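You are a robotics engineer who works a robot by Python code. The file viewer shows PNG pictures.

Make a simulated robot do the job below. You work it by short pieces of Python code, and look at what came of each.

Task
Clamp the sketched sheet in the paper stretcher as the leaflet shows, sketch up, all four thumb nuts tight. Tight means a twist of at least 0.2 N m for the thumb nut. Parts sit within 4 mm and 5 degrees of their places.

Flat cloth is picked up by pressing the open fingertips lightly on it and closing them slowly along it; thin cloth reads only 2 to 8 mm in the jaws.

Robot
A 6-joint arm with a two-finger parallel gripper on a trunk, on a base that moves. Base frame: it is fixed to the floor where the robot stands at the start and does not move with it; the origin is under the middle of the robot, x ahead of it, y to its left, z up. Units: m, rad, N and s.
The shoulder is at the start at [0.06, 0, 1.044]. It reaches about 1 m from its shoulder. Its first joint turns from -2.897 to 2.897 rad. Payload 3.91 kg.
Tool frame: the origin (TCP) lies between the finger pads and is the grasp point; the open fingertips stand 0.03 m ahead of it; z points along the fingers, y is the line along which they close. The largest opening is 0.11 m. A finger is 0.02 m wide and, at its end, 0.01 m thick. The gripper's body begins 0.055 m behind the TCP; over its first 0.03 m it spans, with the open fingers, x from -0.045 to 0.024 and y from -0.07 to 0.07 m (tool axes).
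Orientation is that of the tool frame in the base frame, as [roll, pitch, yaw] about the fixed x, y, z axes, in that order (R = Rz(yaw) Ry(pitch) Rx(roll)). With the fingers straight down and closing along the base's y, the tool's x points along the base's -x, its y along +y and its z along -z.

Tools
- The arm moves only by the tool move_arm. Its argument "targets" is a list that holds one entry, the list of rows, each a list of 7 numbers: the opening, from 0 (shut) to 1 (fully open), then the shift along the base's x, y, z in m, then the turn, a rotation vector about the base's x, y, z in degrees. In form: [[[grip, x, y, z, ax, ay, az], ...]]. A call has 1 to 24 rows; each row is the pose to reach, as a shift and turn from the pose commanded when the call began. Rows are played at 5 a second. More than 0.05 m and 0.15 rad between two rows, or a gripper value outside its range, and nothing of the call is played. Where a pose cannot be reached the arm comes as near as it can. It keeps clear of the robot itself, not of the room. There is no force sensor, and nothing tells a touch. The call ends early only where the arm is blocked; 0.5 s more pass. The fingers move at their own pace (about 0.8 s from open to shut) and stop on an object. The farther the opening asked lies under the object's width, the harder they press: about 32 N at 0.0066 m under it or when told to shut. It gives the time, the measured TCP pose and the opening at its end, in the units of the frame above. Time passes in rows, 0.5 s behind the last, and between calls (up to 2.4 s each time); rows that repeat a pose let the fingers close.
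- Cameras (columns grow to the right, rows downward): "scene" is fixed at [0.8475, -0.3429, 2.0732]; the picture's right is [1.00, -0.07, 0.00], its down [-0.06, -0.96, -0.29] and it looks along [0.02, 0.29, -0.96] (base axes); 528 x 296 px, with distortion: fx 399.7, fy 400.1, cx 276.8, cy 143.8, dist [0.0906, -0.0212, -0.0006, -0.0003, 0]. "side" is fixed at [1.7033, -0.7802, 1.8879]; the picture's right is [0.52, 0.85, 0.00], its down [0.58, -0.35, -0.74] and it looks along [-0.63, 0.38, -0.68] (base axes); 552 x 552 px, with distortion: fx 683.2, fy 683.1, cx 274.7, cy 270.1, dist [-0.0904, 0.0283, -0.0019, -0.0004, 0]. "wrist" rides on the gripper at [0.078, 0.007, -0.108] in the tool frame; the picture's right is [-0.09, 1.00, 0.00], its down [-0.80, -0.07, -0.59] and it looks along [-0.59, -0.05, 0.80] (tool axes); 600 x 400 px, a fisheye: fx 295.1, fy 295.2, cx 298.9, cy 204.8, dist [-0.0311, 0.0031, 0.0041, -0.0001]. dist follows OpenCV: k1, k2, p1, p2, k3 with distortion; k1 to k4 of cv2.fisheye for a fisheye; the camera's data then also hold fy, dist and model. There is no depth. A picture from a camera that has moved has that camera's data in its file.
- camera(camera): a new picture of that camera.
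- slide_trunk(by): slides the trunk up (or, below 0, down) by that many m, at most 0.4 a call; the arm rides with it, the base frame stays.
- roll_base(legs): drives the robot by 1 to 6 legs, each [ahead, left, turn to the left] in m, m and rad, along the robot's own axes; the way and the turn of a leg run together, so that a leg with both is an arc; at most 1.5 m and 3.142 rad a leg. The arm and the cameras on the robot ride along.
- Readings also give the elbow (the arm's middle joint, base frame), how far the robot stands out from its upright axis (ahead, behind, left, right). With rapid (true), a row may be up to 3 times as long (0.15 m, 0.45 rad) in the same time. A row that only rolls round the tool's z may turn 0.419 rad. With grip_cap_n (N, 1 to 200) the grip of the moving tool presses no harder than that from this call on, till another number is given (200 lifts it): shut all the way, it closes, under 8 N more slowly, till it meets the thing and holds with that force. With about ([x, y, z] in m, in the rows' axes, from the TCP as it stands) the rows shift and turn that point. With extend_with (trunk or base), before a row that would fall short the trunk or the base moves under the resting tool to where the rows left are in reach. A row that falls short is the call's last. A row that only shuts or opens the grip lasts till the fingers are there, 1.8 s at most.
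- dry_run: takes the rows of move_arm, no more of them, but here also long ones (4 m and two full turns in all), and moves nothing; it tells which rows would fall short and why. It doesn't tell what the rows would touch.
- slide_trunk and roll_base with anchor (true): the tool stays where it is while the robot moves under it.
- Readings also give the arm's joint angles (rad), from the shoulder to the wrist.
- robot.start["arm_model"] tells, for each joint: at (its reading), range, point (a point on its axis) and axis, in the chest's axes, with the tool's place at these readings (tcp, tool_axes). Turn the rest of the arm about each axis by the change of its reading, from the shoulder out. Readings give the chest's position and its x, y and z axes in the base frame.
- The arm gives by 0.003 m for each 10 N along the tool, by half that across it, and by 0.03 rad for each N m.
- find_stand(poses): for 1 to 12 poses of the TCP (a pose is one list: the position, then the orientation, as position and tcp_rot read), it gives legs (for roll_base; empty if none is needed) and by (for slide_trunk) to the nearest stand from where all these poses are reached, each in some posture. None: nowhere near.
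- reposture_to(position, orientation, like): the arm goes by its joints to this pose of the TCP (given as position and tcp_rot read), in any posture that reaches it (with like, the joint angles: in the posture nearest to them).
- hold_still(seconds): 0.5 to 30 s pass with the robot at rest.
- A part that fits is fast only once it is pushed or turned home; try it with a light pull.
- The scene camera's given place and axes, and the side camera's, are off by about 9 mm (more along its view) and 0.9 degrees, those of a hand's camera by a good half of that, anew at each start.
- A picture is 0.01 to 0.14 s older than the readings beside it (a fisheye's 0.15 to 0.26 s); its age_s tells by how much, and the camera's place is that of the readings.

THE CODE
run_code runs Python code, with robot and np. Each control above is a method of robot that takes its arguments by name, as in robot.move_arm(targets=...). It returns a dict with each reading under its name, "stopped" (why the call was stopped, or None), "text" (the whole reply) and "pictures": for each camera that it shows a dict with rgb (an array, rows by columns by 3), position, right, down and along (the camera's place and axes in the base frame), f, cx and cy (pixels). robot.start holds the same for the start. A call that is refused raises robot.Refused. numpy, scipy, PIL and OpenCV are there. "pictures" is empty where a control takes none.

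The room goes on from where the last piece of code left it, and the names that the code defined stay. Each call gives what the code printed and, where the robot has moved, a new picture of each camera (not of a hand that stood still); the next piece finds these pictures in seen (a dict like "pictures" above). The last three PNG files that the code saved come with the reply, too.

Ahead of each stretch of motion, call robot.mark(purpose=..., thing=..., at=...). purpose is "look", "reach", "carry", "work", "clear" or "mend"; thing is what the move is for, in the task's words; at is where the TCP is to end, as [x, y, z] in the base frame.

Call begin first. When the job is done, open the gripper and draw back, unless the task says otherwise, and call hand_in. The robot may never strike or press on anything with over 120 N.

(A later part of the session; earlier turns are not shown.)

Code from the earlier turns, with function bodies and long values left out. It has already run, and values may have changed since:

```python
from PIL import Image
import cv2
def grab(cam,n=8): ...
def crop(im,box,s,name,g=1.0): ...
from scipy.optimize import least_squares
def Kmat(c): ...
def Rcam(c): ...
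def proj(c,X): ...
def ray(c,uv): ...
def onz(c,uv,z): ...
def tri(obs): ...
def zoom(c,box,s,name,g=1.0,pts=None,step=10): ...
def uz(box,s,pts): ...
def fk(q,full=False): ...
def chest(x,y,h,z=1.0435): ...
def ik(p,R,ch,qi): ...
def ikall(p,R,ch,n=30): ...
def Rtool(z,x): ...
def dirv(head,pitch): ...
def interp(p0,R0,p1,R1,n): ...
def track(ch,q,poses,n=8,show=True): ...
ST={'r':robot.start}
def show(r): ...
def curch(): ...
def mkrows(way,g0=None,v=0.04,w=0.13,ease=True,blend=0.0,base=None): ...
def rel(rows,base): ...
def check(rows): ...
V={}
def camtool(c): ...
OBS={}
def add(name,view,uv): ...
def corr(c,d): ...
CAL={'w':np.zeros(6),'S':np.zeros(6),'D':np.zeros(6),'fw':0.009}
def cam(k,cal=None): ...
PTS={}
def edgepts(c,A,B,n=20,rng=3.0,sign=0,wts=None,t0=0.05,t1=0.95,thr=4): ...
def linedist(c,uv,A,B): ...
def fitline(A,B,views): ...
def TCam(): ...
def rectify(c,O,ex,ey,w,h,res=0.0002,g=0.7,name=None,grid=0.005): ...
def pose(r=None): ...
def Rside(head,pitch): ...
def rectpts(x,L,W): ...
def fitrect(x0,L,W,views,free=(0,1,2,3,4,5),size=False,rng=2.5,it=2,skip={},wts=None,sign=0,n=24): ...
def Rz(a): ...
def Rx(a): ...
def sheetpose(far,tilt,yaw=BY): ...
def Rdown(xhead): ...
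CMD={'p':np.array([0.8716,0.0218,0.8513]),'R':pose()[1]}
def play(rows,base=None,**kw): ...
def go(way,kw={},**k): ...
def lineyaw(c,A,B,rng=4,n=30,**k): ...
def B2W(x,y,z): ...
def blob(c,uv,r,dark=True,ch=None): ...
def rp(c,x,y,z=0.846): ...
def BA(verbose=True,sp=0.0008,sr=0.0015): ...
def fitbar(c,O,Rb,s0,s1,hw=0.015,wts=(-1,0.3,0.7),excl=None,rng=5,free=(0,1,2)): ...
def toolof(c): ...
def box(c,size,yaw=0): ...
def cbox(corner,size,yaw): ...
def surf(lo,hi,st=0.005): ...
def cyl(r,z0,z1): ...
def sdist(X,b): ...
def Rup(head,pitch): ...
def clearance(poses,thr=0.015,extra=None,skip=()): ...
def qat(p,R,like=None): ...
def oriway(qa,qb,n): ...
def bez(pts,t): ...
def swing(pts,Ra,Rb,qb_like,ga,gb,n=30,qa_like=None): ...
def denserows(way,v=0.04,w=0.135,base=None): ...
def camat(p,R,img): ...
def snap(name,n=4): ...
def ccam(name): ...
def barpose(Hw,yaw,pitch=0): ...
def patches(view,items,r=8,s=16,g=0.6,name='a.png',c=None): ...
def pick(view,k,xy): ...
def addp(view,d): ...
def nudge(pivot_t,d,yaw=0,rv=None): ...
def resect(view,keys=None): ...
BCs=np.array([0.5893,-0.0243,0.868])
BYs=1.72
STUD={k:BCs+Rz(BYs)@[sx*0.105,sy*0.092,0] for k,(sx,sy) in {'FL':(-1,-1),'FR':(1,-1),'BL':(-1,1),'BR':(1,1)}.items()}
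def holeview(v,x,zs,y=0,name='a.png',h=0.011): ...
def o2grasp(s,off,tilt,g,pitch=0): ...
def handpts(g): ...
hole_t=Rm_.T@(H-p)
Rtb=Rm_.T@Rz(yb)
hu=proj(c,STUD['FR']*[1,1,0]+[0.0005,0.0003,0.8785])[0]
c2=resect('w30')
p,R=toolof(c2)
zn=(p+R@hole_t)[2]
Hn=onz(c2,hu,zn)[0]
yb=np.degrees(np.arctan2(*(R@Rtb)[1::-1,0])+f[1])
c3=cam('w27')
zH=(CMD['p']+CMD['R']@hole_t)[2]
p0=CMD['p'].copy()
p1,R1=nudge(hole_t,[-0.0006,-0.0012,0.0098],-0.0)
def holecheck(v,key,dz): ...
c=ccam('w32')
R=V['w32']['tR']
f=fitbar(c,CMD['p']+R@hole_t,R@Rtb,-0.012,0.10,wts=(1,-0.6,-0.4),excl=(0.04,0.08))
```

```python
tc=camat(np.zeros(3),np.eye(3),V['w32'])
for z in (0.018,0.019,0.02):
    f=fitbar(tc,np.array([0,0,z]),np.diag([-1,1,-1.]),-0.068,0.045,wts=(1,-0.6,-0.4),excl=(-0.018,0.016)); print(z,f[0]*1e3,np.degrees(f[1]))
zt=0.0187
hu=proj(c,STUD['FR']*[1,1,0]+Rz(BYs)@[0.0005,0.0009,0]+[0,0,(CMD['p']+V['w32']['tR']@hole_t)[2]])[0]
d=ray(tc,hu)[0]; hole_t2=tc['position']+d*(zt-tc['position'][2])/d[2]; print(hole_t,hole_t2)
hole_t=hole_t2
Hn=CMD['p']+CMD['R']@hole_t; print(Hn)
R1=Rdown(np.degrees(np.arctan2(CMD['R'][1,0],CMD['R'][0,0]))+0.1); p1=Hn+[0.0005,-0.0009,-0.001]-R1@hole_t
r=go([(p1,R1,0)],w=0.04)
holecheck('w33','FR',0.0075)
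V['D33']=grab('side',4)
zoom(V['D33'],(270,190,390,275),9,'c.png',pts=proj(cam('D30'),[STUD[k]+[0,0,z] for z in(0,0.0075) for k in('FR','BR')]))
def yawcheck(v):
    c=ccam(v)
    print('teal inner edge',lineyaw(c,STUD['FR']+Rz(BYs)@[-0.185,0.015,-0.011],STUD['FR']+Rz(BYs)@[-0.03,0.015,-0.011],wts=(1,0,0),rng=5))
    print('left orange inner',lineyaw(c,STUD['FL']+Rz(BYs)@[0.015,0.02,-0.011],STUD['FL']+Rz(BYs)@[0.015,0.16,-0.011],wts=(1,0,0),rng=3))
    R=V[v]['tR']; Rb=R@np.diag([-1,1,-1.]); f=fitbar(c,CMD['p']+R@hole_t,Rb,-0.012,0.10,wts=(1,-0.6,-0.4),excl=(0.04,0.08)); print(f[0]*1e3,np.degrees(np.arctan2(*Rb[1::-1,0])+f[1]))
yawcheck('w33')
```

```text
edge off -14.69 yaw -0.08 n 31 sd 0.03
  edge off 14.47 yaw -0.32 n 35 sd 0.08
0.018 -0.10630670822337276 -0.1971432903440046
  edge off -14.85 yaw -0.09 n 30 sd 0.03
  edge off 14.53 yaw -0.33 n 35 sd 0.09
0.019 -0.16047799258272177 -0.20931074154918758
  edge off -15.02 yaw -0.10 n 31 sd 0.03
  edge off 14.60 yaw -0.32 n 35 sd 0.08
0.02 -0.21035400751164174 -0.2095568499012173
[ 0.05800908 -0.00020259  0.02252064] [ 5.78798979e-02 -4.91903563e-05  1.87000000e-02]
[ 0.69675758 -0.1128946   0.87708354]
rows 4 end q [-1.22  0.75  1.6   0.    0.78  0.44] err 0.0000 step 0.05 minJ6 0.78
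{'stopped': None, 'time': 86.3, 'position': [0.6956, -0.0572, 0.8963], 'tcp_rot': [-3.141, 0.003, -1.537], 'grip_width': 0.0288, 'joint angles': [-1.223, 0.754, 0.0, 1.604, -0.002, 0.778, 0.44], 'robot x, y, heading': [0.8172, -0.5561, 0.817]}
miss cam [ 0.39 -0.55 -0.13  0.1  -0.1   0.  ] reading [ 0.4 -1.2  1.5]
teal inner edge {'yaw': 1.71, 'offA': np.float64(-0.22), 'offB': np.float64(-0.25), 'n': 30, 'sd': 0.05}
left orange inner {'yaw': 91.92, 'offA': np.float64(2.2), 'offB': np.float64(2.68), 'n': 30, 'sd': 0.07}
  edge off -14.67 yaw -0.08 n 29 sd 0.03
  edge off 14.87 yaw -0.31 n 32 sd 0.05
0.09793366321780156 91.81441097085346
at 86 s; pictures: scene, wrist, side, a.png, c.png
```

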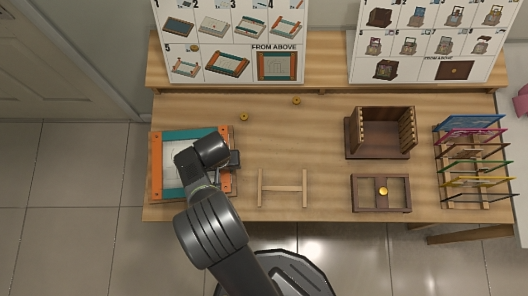

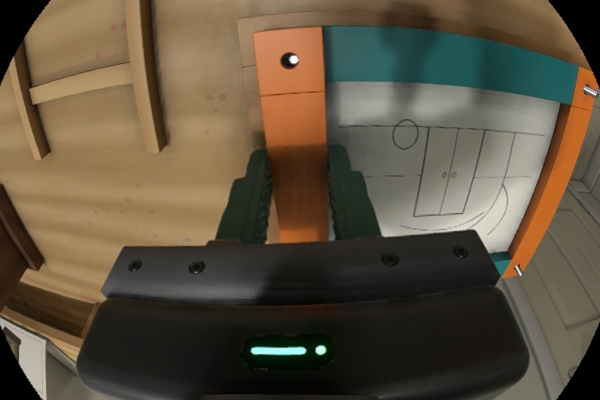

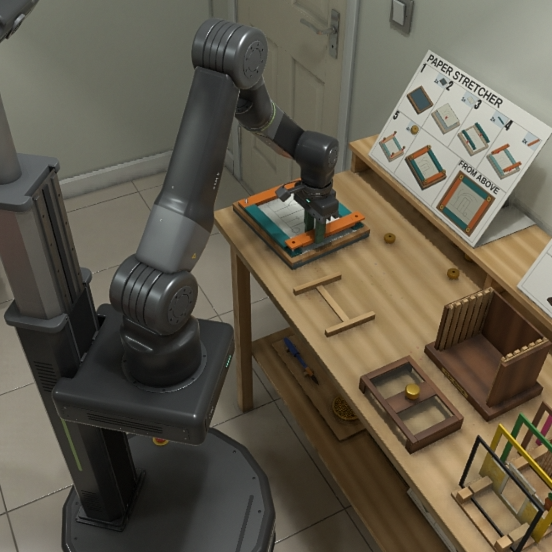

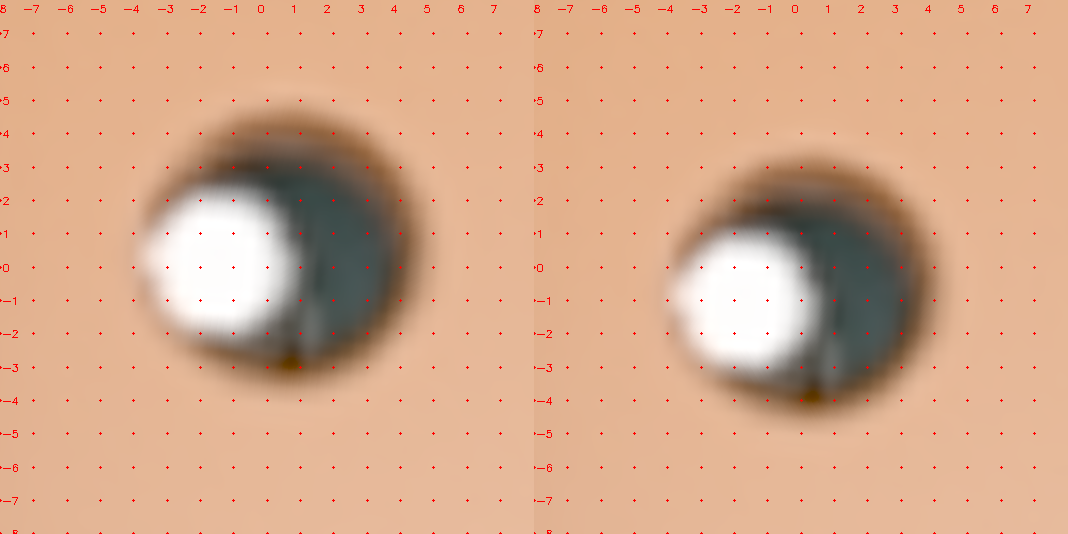

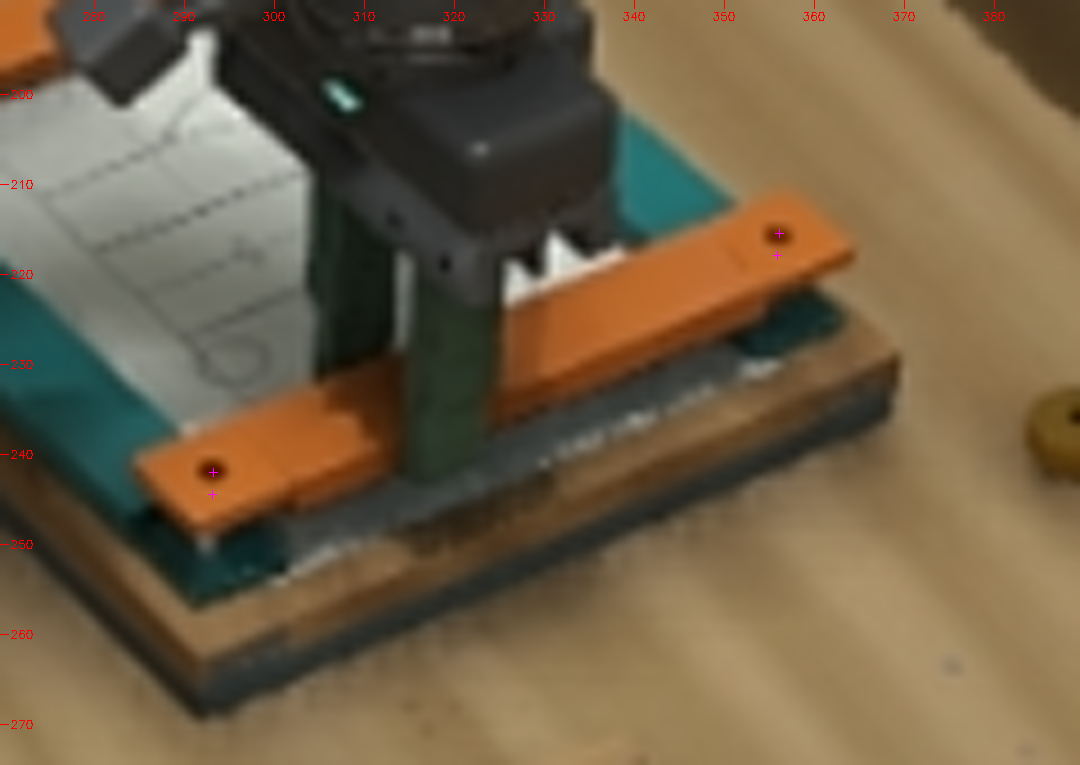

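```python
p1,R1=nudge(hole_t,[-0.0012,0.0005,-0.0005],0.0)
r=play([(p1,R1,0),(p1,R1,0),(p1-[0,0,0.0025],R1,0),(p1-[0,0,0.005],R1,0)])
holecheck('w34','FR',0.003)
V['D34']=grab('side',4)
zoom(V['D34'],(270,190,390,275),9,'c.png',pts=proj(cam('D30'),[STUD[k]+[0,0,z] for z in(0,0.003) for k in('FR','BR')]))
yawcheck('w34')
```

```text
{'stopped': None, 'time': 87.5, 'position': [0.6933, -0.0554, 0.8896], 'tcp_rot': [-3.139, 0.002, -1.537], 'grip_width': 0.0288, 'joint angles': [-1.225, 0.77, 0.0, 1.602, -0.002, 0.766, 0.442], 'robot x, y, heading': [0.8172, -0.5561, 0.817]}
miss cam [ 1.16  1.2   1.67  0.18 -0.1   0.02] reading [-0.7  0.1  0.3]
teal inner edge {'yaw': 1.93, 'offA': np.float64(-1.31), 'offB': np.float64(-0.74), 'n': 30, 'sd': 0.04}
left orange inner {'yaw': 92.08, 'offA': np.float64(-1.91), 'offB': np.float64(-1.02), 'n': 30, 'sd': 0.07}
  edge off -14.67 yaw -0.02 n 30 sd 0.03
  edge off 14.85 yaw -0.30 n 32 sd 0.04
0.08778038894088122 91.8636577768242
at 87 s; pictures: scene, wrist, side, a.png, c.png
```

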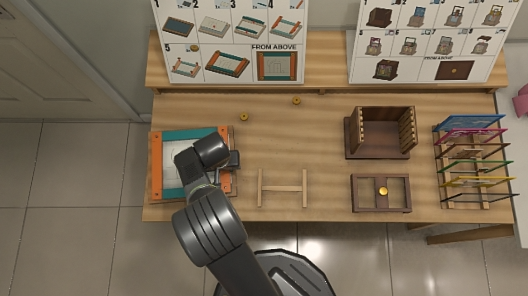

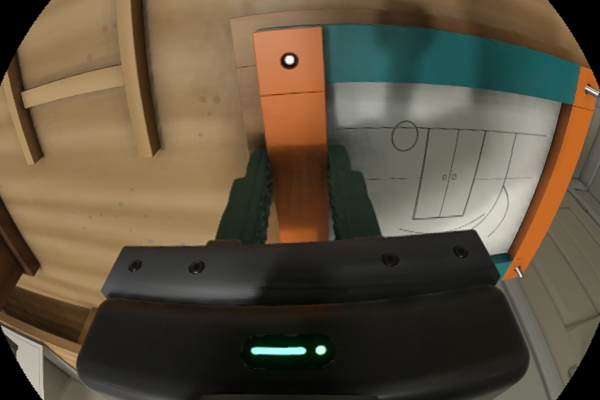

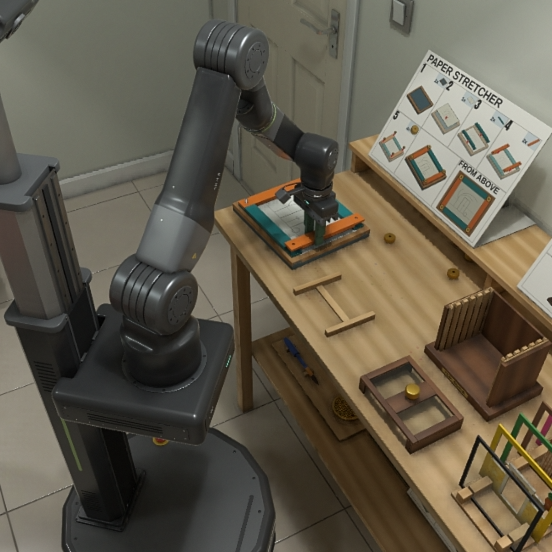

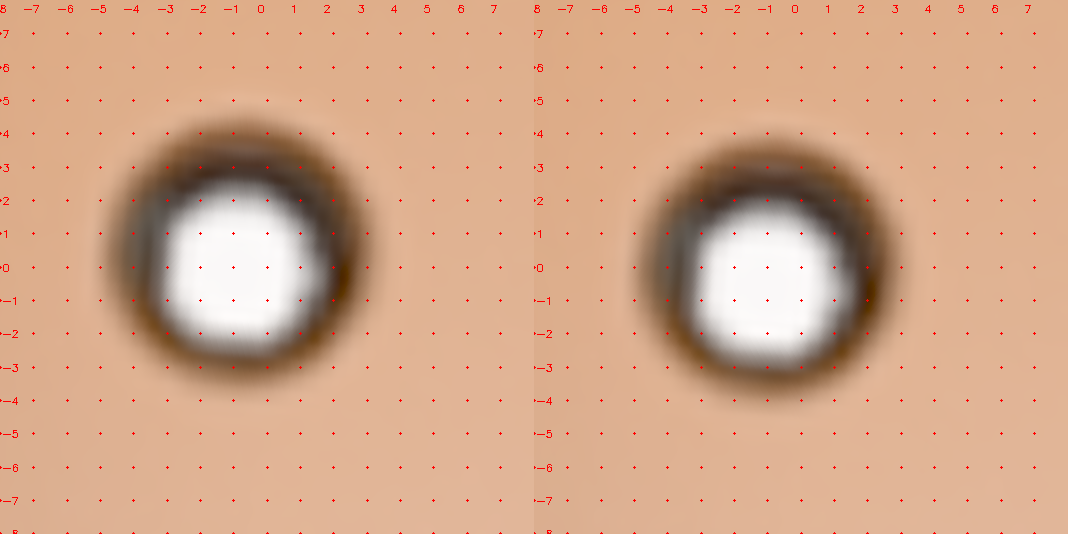

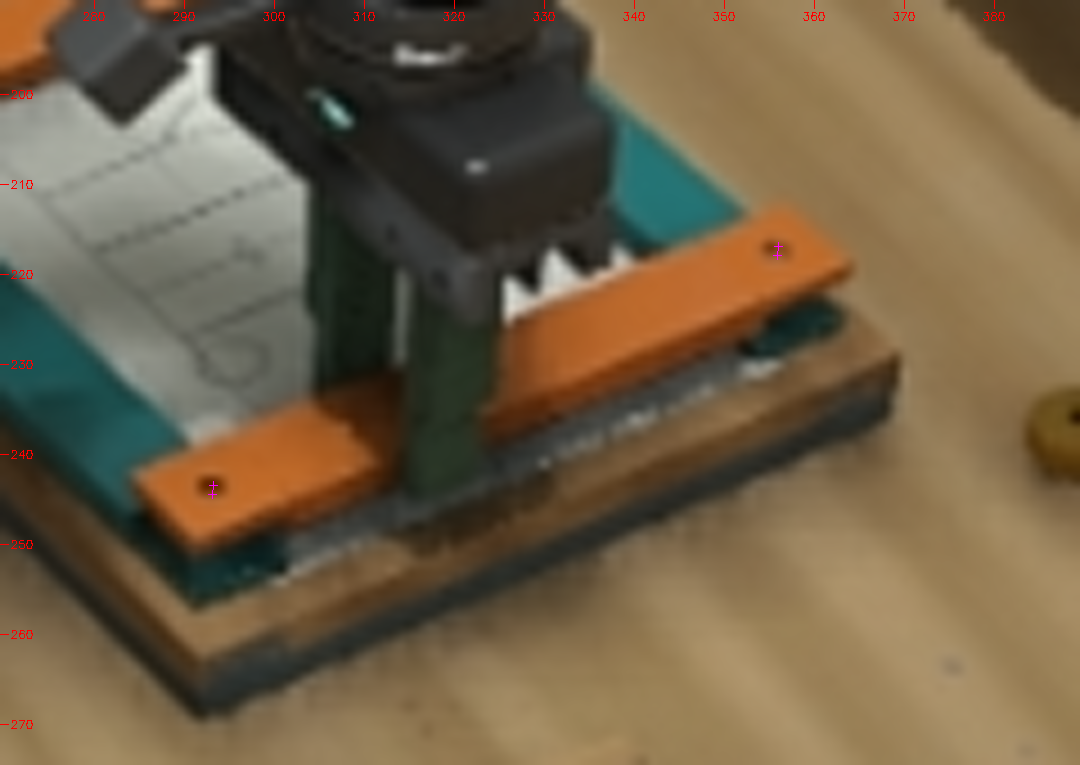

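```python
p1,R1=nudge(hole_t,[0.0006,-0.0001,-0.003],0.0)
robot.mark(purpose='carry',thing='second orange bar',at=[float(x) for x in p1-[0,0,0.0105]])
r=play([(p1,R1,0),(p1-[0,0,0.003],R1,0),(p1-[0,0,0.0055],R1,0),(p1-[0,0,0.008],R1,0),(p1-[0,0,0.0102],R1,0)])
snap('w35'); V['D35']=grab('side',4)
zoom(V['w35'],(200,0,450,250),3,'a.png',0.7)
zoom(V['D35'],(270,190,390,275),9,'c.png',pts=proj(cam('D30'),[STUD[k]+[0,0,z] for z in(0,-0.011) for k in('FR','BR')]))
```

```text
{'stopped': None, 'time': 88.7, 'position': [0.6948, -0.056, 0.8765], 'tcp_rot': [-3.139, 0.005, -1.537], 'grip_width': 0.0288, 'joint angles': [-1.225, 0.792, 0.0, 1.611, -0.005, 0.733, 0.443], 'robot x, y, heading': [0.8172, -0.5561, 0.817]}
miss cam [ 2.2   0.05  1.15  0.31 -0.1   0.07] reading [ 0.2 -0.4  0.4]
at 89 s; pictures: scene, wrist, side, a.png, c.png
```

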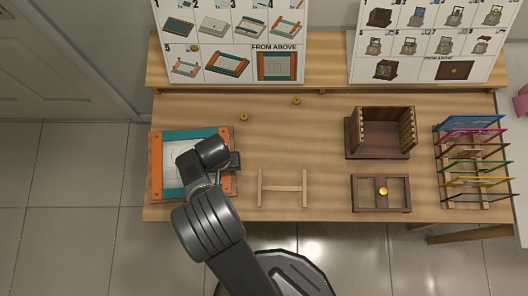

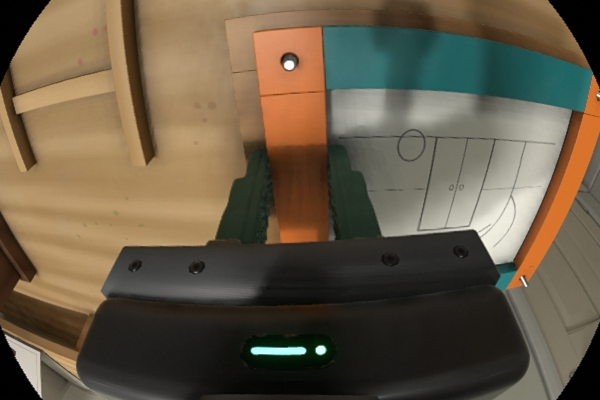

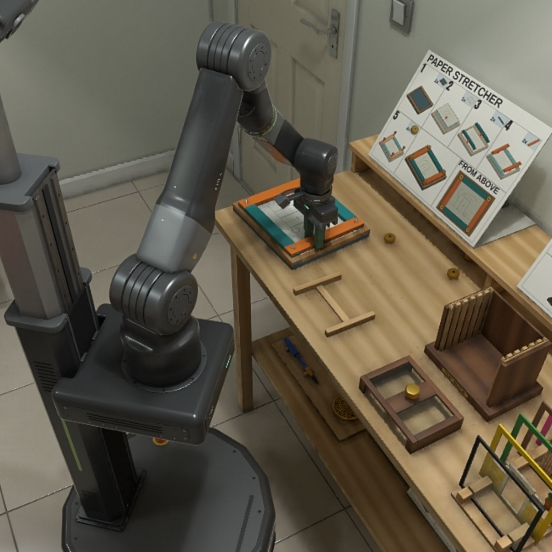

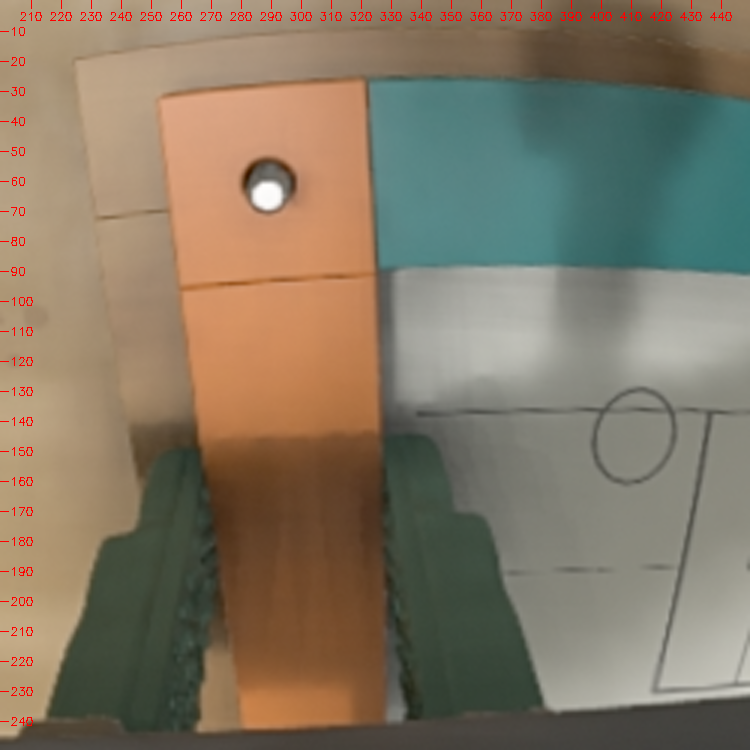

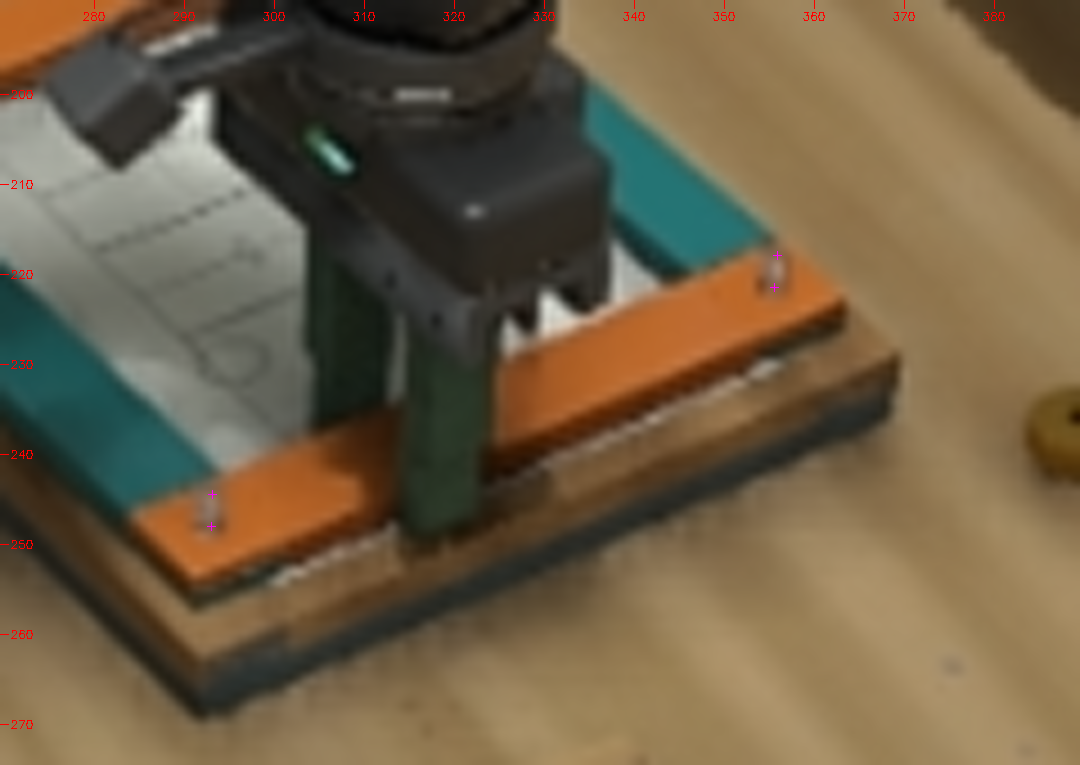

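```python
p,R=CMD['p'],CMD['R']; nA=PTS['nutA']
robot.mark(purpose='clear',thing='second orange bar',at=[float(x) for x in p+[0,0.003,0.03]])
rows0=[(p,R,0.37),(p+[0,0,0.012],R,0.37),(p+[0,0.003,0.03],R,0.37)]
HA=np.array([nA[0],nA[1],0.895]); RA=Rdown(-5)
ST['g']=0.37
rows=mkrows([(p+[0.015,0.05,0.05],Rdown(-62),0.38),(HA+[-0.008,-0.02,0.022],Rdown(-18),0.4),(HA,RA,0.4)],base=rows0[-1][:2],blend=1,w=0.14)
print(clearance(rows,0.02)); check(rows0+rows)
r=play(rows0)
robot.mark(purpose='reach',thing='thumb nut',at=[float(nA[0]),float(nA[1]),0.853])
r=play(rows)
snap('w36'); c=ccam('w36')
zoom(V['w36'],(230,70,370,190),8,'a.png',0.7,pts=proj(c,[nA]))
rectify(c,[0,0,0.834],[1,0,0],[0,1,0],(nA[0]-0.025,nA[0]+0.025),(nA[1]-0.025,nA[1]+0.025),res=0.00006,g=0.6,grid=0.002*2,name='b.png');
```

```text
{}
rows 15 end q [-1.    1.03  1.01  0.    1.1  -1.23] err 0.0000 step 0.16 minJ6 0.74
{'stopped': None, 'time': 90.0, 'position': [0.6962, -0.0541, 0.9062], 'tcp_rot': [-3.139, 0.005, -1.537], 'grip_width': 0.0411, 'joint angles': [-1.222, 0.738, 0.0, 1.592, -0.005, 0.806, 0.438], 'robot x, y, heading': [0.8172, -0.5561, 0.817]}
miss cam [ 0.03  0.16  0.69  0.26 -0.15  0.03] reading [ 1.6 -1.5  0.1]
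{'stopped': None, 'time': 93.5, 'position': [0.756, 0.1246, 0.8941], 'tcp_rot': [3.141, 0.001, -0.082], 'grip_width': 0.0439, 'joint angles': [-1.005, 1.028, 0.0, 1.012, 0.0, 1.1, -1.232], 'robot x, y, heading': [0.8172, -0.5561, 0.817]}
miss cam [-0.55 -0.48 -0.45  0.01  0.04  0.22] reading [-1.6 -3.  -0.9]
at 94 s; pictures: scene, wrist, side, a.png, b.png
```

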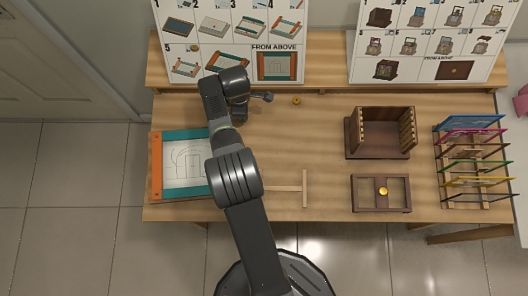

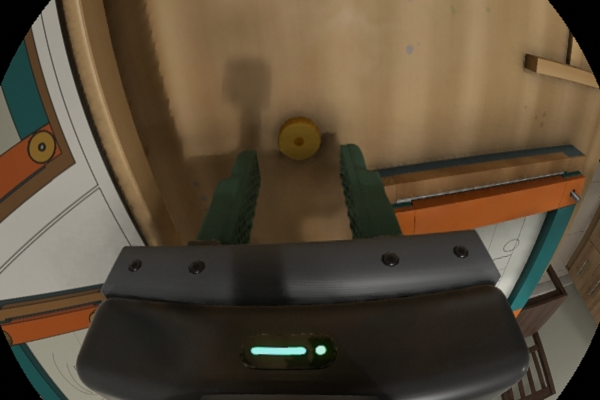

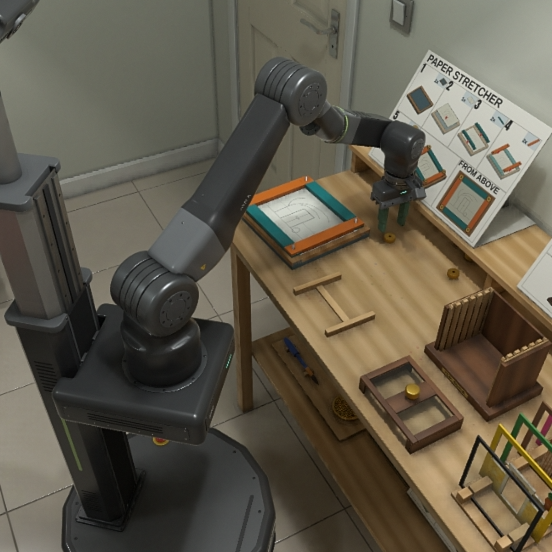

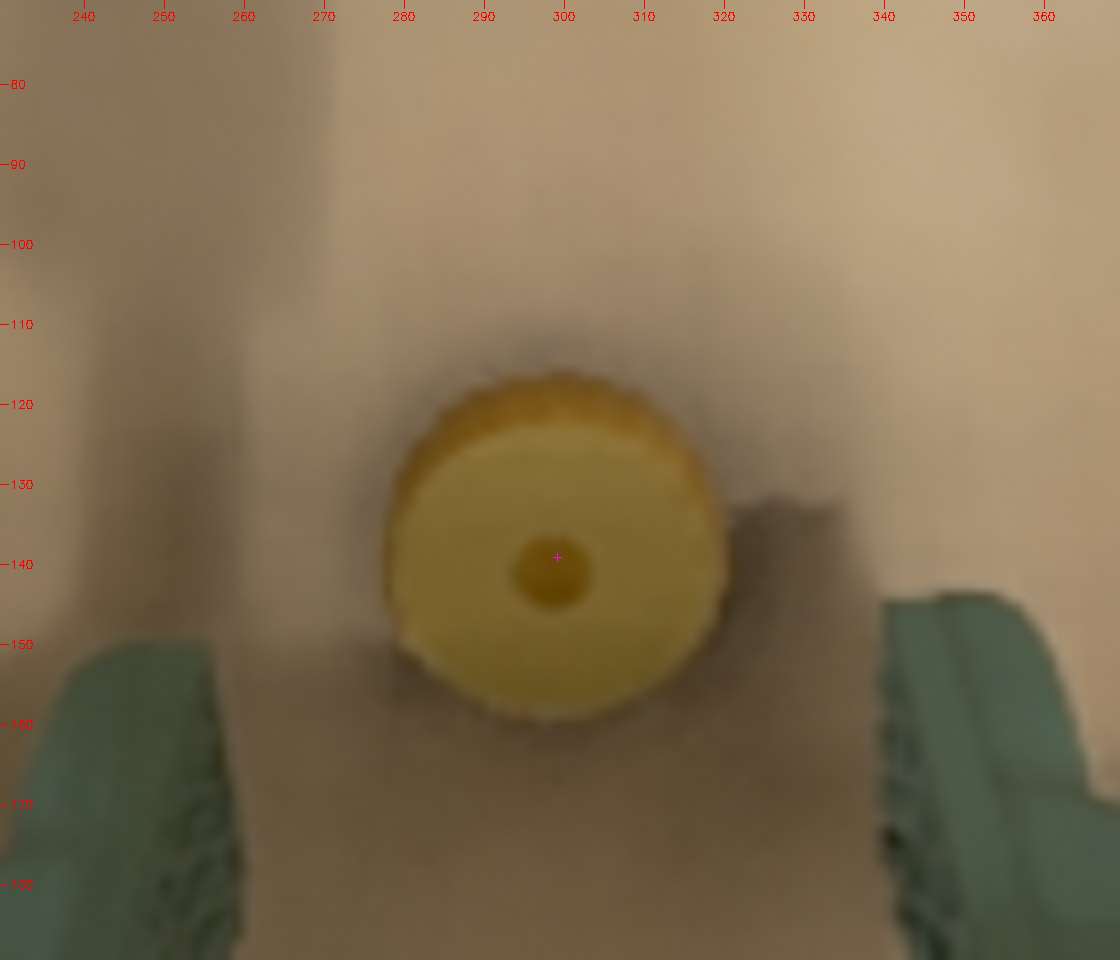

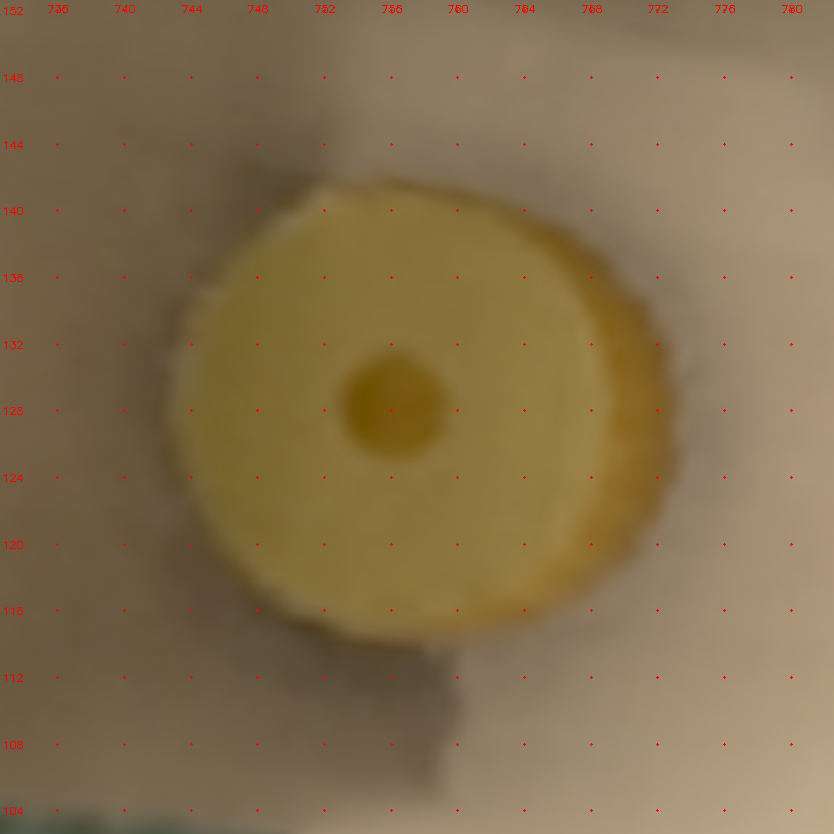

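```python
GA=np.array([0.7561,0.1282,0.8525])
rows=mkrows([(GA+[0,0,0.012],RA,0.36,0.018),(GA,RA,0.35,0.01)],base=(CMD['p'],CMD['R']))
rows+=[(GA,RA,0.35),(GA,RA,0.0),(GA,RA,0.0)]
r=play(rows,grip_cap_n=20)
snap('w37')
def nutview(v,zt=0.019,name='a.png',x=0.0):
    tc=camat(np.zeros(3),np.eye(3),V[v])
    return rectify(tc,[0,0,zt],[-1,0,0],[0,1,0],(-x-0.026,-x+0.022),(-0.022,0.022),res=0.00006,g=0.6,grid=0.004,name=name)
nutview('w37');
```

```text
{'stopped': None, 'time': 95.9, 'position': [0.7551, 0.1264, 0.8527], 'tcp_rot': [-3.14, -0.001, -0.082], 'grip_width': 0.0256, 'joint angles': [-1.007, 1.091, 0.0, 1.019, -0.002, 1.03, -1.23], 'robot x, y, heading': [0.8172, -0.5561, 0.817]}
miss cam [-0.16 -0.1   0.38 -0.03 -0.09  0.21] reading [-1.  -1.8  0.2]
at 96 s; pictures: scene, wrist, side, a.png
```

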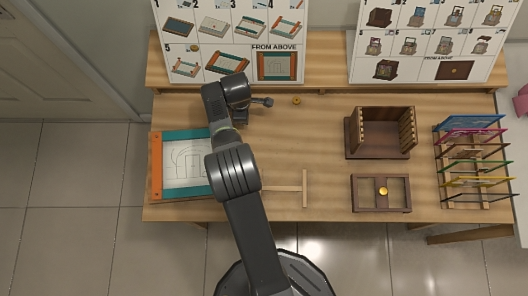

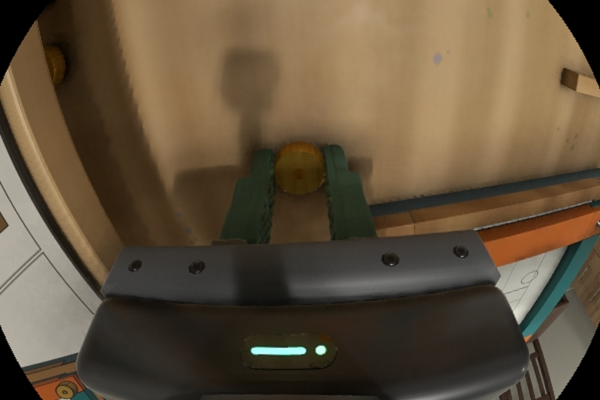

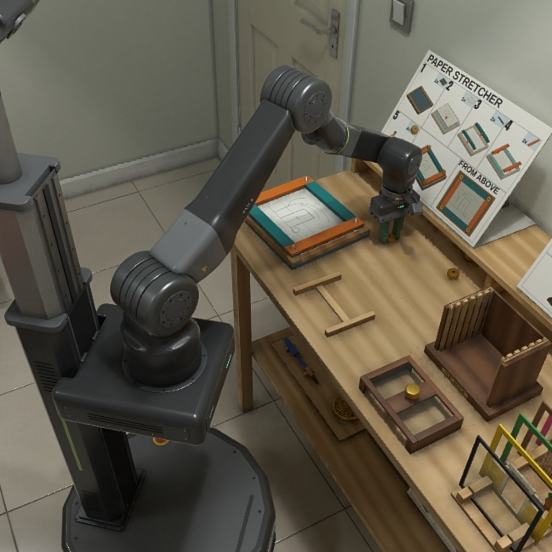

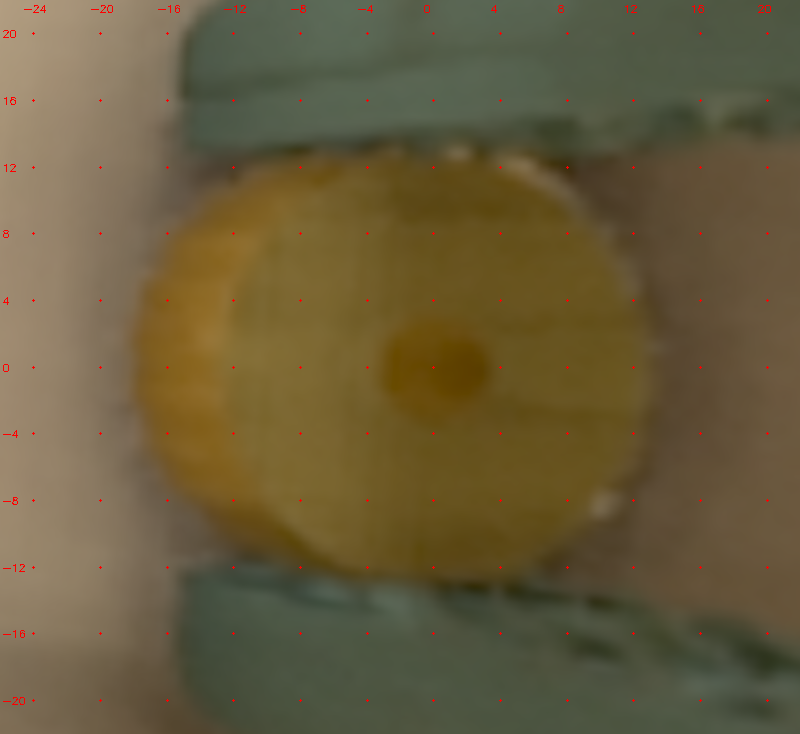

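```python
p,R=CMD['p'],CMD['R']
RB=Rdown(89); PB=np.r_[STUD['BR'][:2],0.9075]
way=[(p+[0,0,0.025],Rdown(0),0,0.015),(p+[-0.02,-0.025,0.062],Rdown(28),0),(PB+[0.004,0.003,0.012],Rdown(75),0),(PB,RB,0,0.01)]
rows=mkrows(way,base=(p,R),blend=1,w=0.14); nutpts=surf([-0.013,-0.013,0.0187],[0.013,0.013,0.0337])
print(clearance([(a,b_,0.235) for a,b_,_ in rows],0.02,extra=nutpts)); check(rows)
robot.mark(purpose='carry',thing='thumb nut',at=[float(PB[0]),float(PB[1]),0.9])
r=play(rows)
snap('w38'); V['D38']=grab('side',4)
patches('w38',[(k,PTS[k]) for k in('doorTL','doorTR','doorBL','doorBR','tree','treeB','stud_FL_top','stud_BL_top')],name='b.png')
zoom(V['w38'],(240,100,360,220),7,'a.png',0.6,pts=proj(cam('w38'),[STUD['BR'],STUD['BR']-[0,0,0.011]]))
zoom(V['D38'],(330,180,385,240),14,'c.png',0.7,pts=proj(cam('D30'),[STUD[k]+[0,0,z] for z in(0,0.02) for k in('BR',)]))
```

```text
{('fing', 'desk'): 10.9, ('body', 'shelf'): 15.7, ('part', 'desk'): 7.2, ('part', 'studBR'): 4.8, ('fing', 'studBR'): 12.2, ('part', 'bars'): 16.8}
rows 14 end q [-1.13  0.93  1.17  0.    1.03 -2.74] err 0.0000 step 0.13 minJ6 1.03
{'stopped': None, 'time': 99.1, 'position': [0.691, 0.0703, 0.9059], 'tcp_rot': [3.14, 0.004, 1.55], 'grip_width': 0.0256, 'joint angles': [-1.133, 0.934, 0.0, 1.175, 0.002, 1.033, -2.74], 'robot x, y, heading': [0.8172, -0.5561, 0.817]}
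miss cam [ 0.32 -0.02 -0.27 -0.3   0.09 -0.13] reading [-0.5 -0.5 -1.6]
at 99 s; pictures: scene, wrist, side, b.png, a.png, c.png
```

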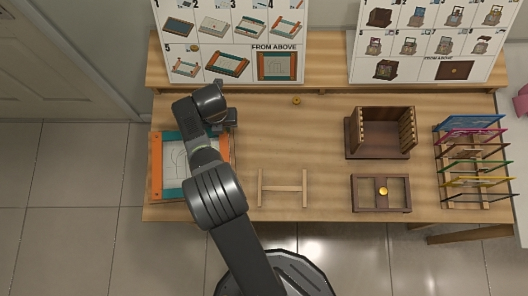

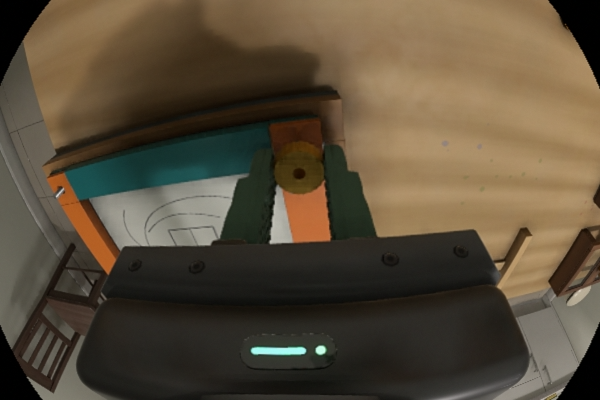

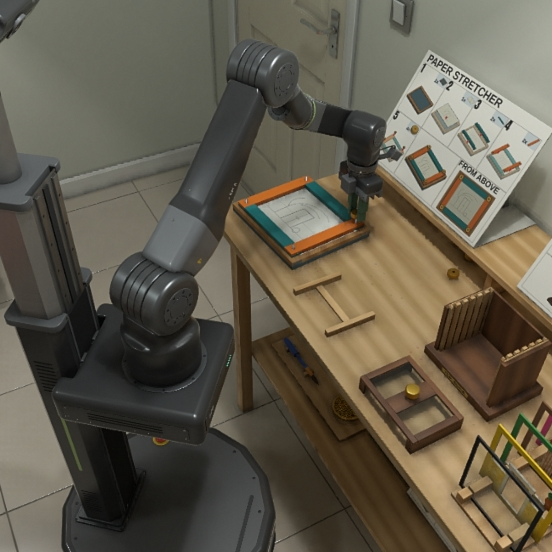

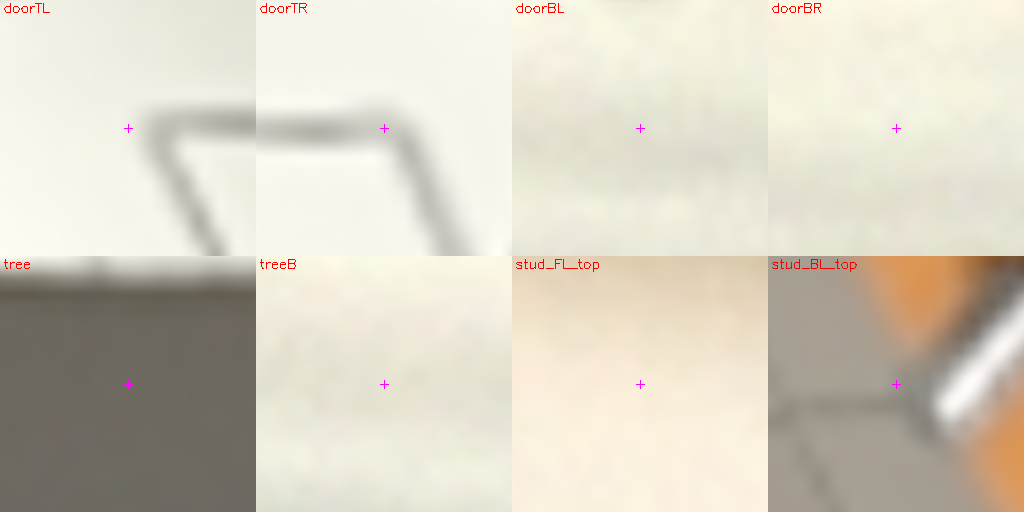

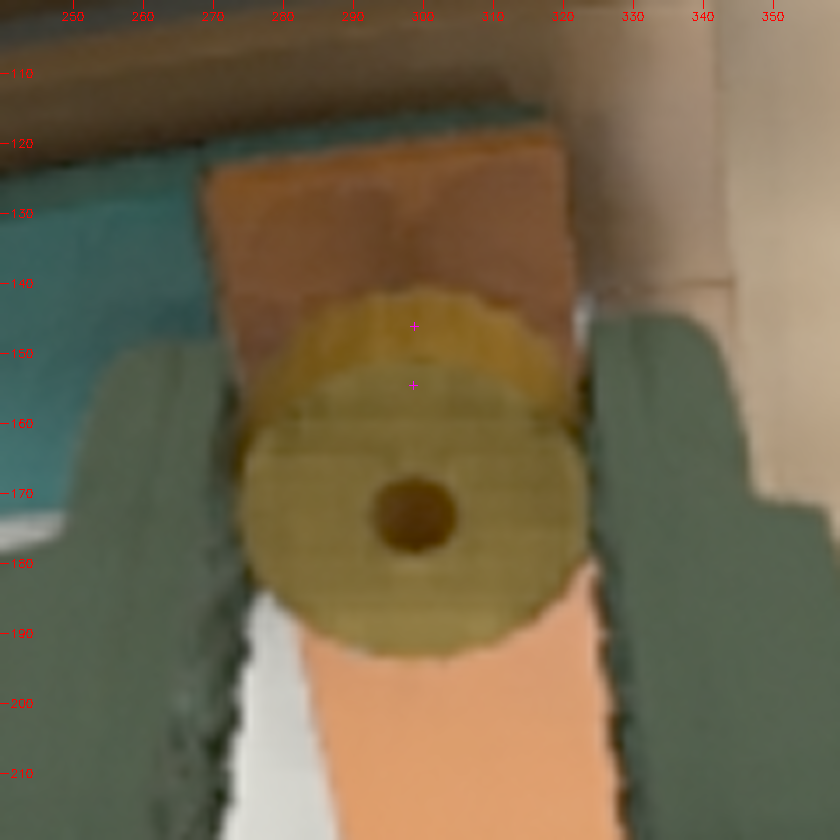

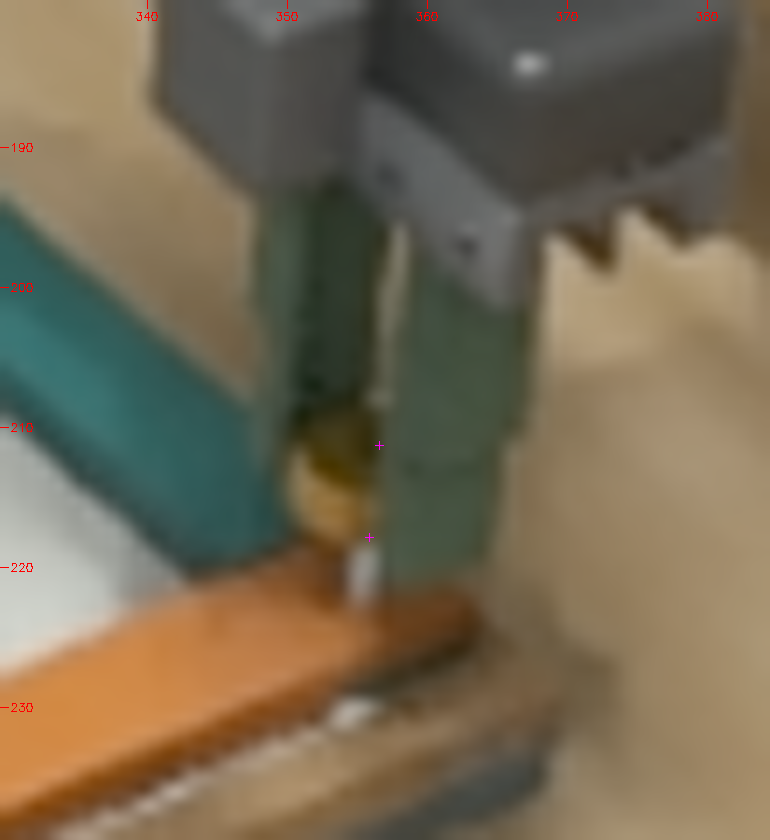

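```python
RBs=Rz(BYs); O_B=np.array([BCs[0],BCs[1],0])
def Bw(x,y,z): return O_B+RBs@[x,y,z]
# edge: (axis, fixed coordinate at both ends, from, to, z)
EDG={'bF':[0,-0.1148,-0.1148,-0.13,0.13,0.845],'bB':[0,0.1148,0.1148,-0.13,0.13,0.845],'bL':[1,-0.135,-0.135,-0.11,0.11,0.845],'bR':[1,0.135,0.135,-0.11,0.11,0.845],
'tFo':[0,-0.107,-0.107,-0.087,0.087,0.857],'tFi':[0,-0.0772,-0.0772,-0.087,0.087,0.857],'tBo':[0,0.1065,0.1065,-0.087,0.087,0.857],'tBi':[0,0.0768,0.0768,-0.087,0.087,0.857],
'oLo':[1,-0.1197,-0.1203,-0.104,0.104,0.857],'oLi':[1,-0.0898,-0.0904,-0.104,0.104,0.857],'oRo':[1,0.1202,0.1204,-0.104,0.104,0.857],'oRi':[1,0.0904,0.0906,-0.104,0.104,0.857],
'oLF':[0,-0.107,-0.107,-0.118,-0.092,0.857],'oLB':[0,0.107,0.107,-0.118,-0.092,0.857],'oRF':[0,-0.107,-0.107,0.092,0.118,0.857],'oRB':[0,0.107,0.107,0.092,0.118,0.857]}
def eab(e):
    ax,a,b_,s0,s1,z=e
    return (Bw(s0,a,z),Bw(s1,b_,z)) if ax==0 else (Bw(a,s0,z),Bw(b_,s1,z))
def handmask(gw,held=None):
    m=np.zeros((400,600),np.uint8); t=TCam()
    cv2.fillPoly(m,[np.array([(120,243),(476,226),(505,275),(535,350),(535,400),(70,400),(72,360),(98,290)],np.int32)],1)
    for sy in(-1,1):
        P=np.array([[x,sy*y,z] for x in(-0.011,0.011) for y in(gw/2-0.001,gw/2+0.015) for z in(-0.05,0.031)])
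        cv2.fillConvexPoly(m,cv2.convexHull(proj(t,P).astype(np.int32)),1)
    if held is not None: cv2.fillConvexPoly(m,cv2.convexHull(proj(t,held).astype(np.int32)),1)
    yy,xx=np.mgrid[:400,:600]; m[np.hypot(xx-299,yy-204)>318]=1
    return cv2.dilate(m,np.ones((5,5),np.uint8))
NUTON={}
def edata(v,c,held=None,rng=3.0,skip=()):
    m=handmask(V[v]['gw'],held); out={}
    for k,z in NUTON.items():
        P=np.array([[STUD[k][0]+0.015*np.cos(a),STUD[k][1]+0.015*np.sin(a),zz] for a in np.linspace(0,6.28,12) for zz in(0.857,z+0.002)])
        u=proj(c,P)
        if np.abs(u).max()<2000: cv2.fillConvexPoly(m,cv2.convexHull(u.astype(np.int32)),1)
    for k,e in EDG.items():
        if k in skip: continue
        A,B=eab(e)
        # only edges that are a silhouette or a change of colour for this camera
        nrm=RBs@([0,np.sign(e[1]),0] if e[0]==0 else [np.sign(e[1]),0,0])
        if k[-1]=='i': nrm=-nrm
        facing=(c['position']-A)@nrm>0
        u=edgepts(c,A,B,n=max(8,int(np.linalg.norm(B-A)/0.005)),rng=rng if not facing else min(rng,2.0),t0=0,t1=1,thr=2.5)
        if len(u): u=u[m[np.clip(u[:,1].astype(int),0,399),np.clip(u[:,0].astype(int),0,599)]==0]
        if len(u)>=4: out[k]=(u,facing)
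    return out
def eresect(v,held=None,skip=(),verbose=True,sp=0.001):
    c0=corr(V[v],CAL['w']); keys=[k for k in OBS if v in OBS[k] and k in PTS]
    if v in CAL: d=CAL[v]
    else:
        cc=ccam(v); d=np.r_[0.5*Rcam(c0)@(cc['position']-c0['position']),0,0,0]
    for rng in(4.0,2.0,1.5):
        D=edata(v,corr(c0,d),held,rng,skip)
        def f(d):
            c=corr(c0,d); res=[linedist(c,u,*eab(EDG[k]))/(0.7 if fa else 0.5) for k,(u,fa) in D.items()]
            res+=[(proj(c,PTS[k])[0]-OBS[k][v])/0.3 for k in keys]
            return np.concatenate(res+[d/np.r_[[sp]*3,[0.0015]*3]])
        d=least_squares(f,d,loss='cauchy',x_scale=1e-3).x
    CAL[v]=d; c=cam(v)
    if verbose: print(v,np.round(d*1e3,1),{k:(len(u),'f' if fa else 's',round(float(np.median(linedist(c,u,*eab(EDG[k])))),1)) for k,(u,fa) in D.items()})
    return c,D
addp('w38',{'doorTL':(151,120),'doorTR':(398,132),'stud_BL_top':(932,415)})
PTS['stud_BL_top']=STUD['BL'].copy(); PTS['stud_FL_top']=STUD['FL'].copy(); PTS['stud_BR_top']=STUD['BR'].copy()
c,D=eresect('w38',nutpts)
p,R=toolof(c); print('tool',np.round((p-STUD['BR'])*1e3,2),np.round((p-CMD['p'])*1e3,1))
zoom(V['w38'],(20,60,400,280),3,'a.png',0.6,pts=np.vstack([u for u,_ in D.values()]))
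rectify(c,Bw(0.105,0.092,0.857),RBs[:,0],RBs[:,1],(-0.04,0.04),(-0.04,0.04),res=0.0001,g=0.5,grid=0.005,name='b.png');
```

```text
w38 [ -0.2   2.6  -4.7  -4.3  -5.7 -13. ] {'bB': (47, 'f', 0.1), 'bL': (25, 's', -0.9), 'tBo': (34, 'f', -0.3), 'tBi': (29, 's', -0.0), 'oLo': (22, 's', 0.1), 'oLi': (18, 'f', 0.1), 'oRi': (8, 's', -0.1), 'oLB': (8, 'f', 0.9)}
tool [ 1.12  1.21 44.22] [1.1 1.2 4.7]
at 99 s; pictures: a.png, b.png
```

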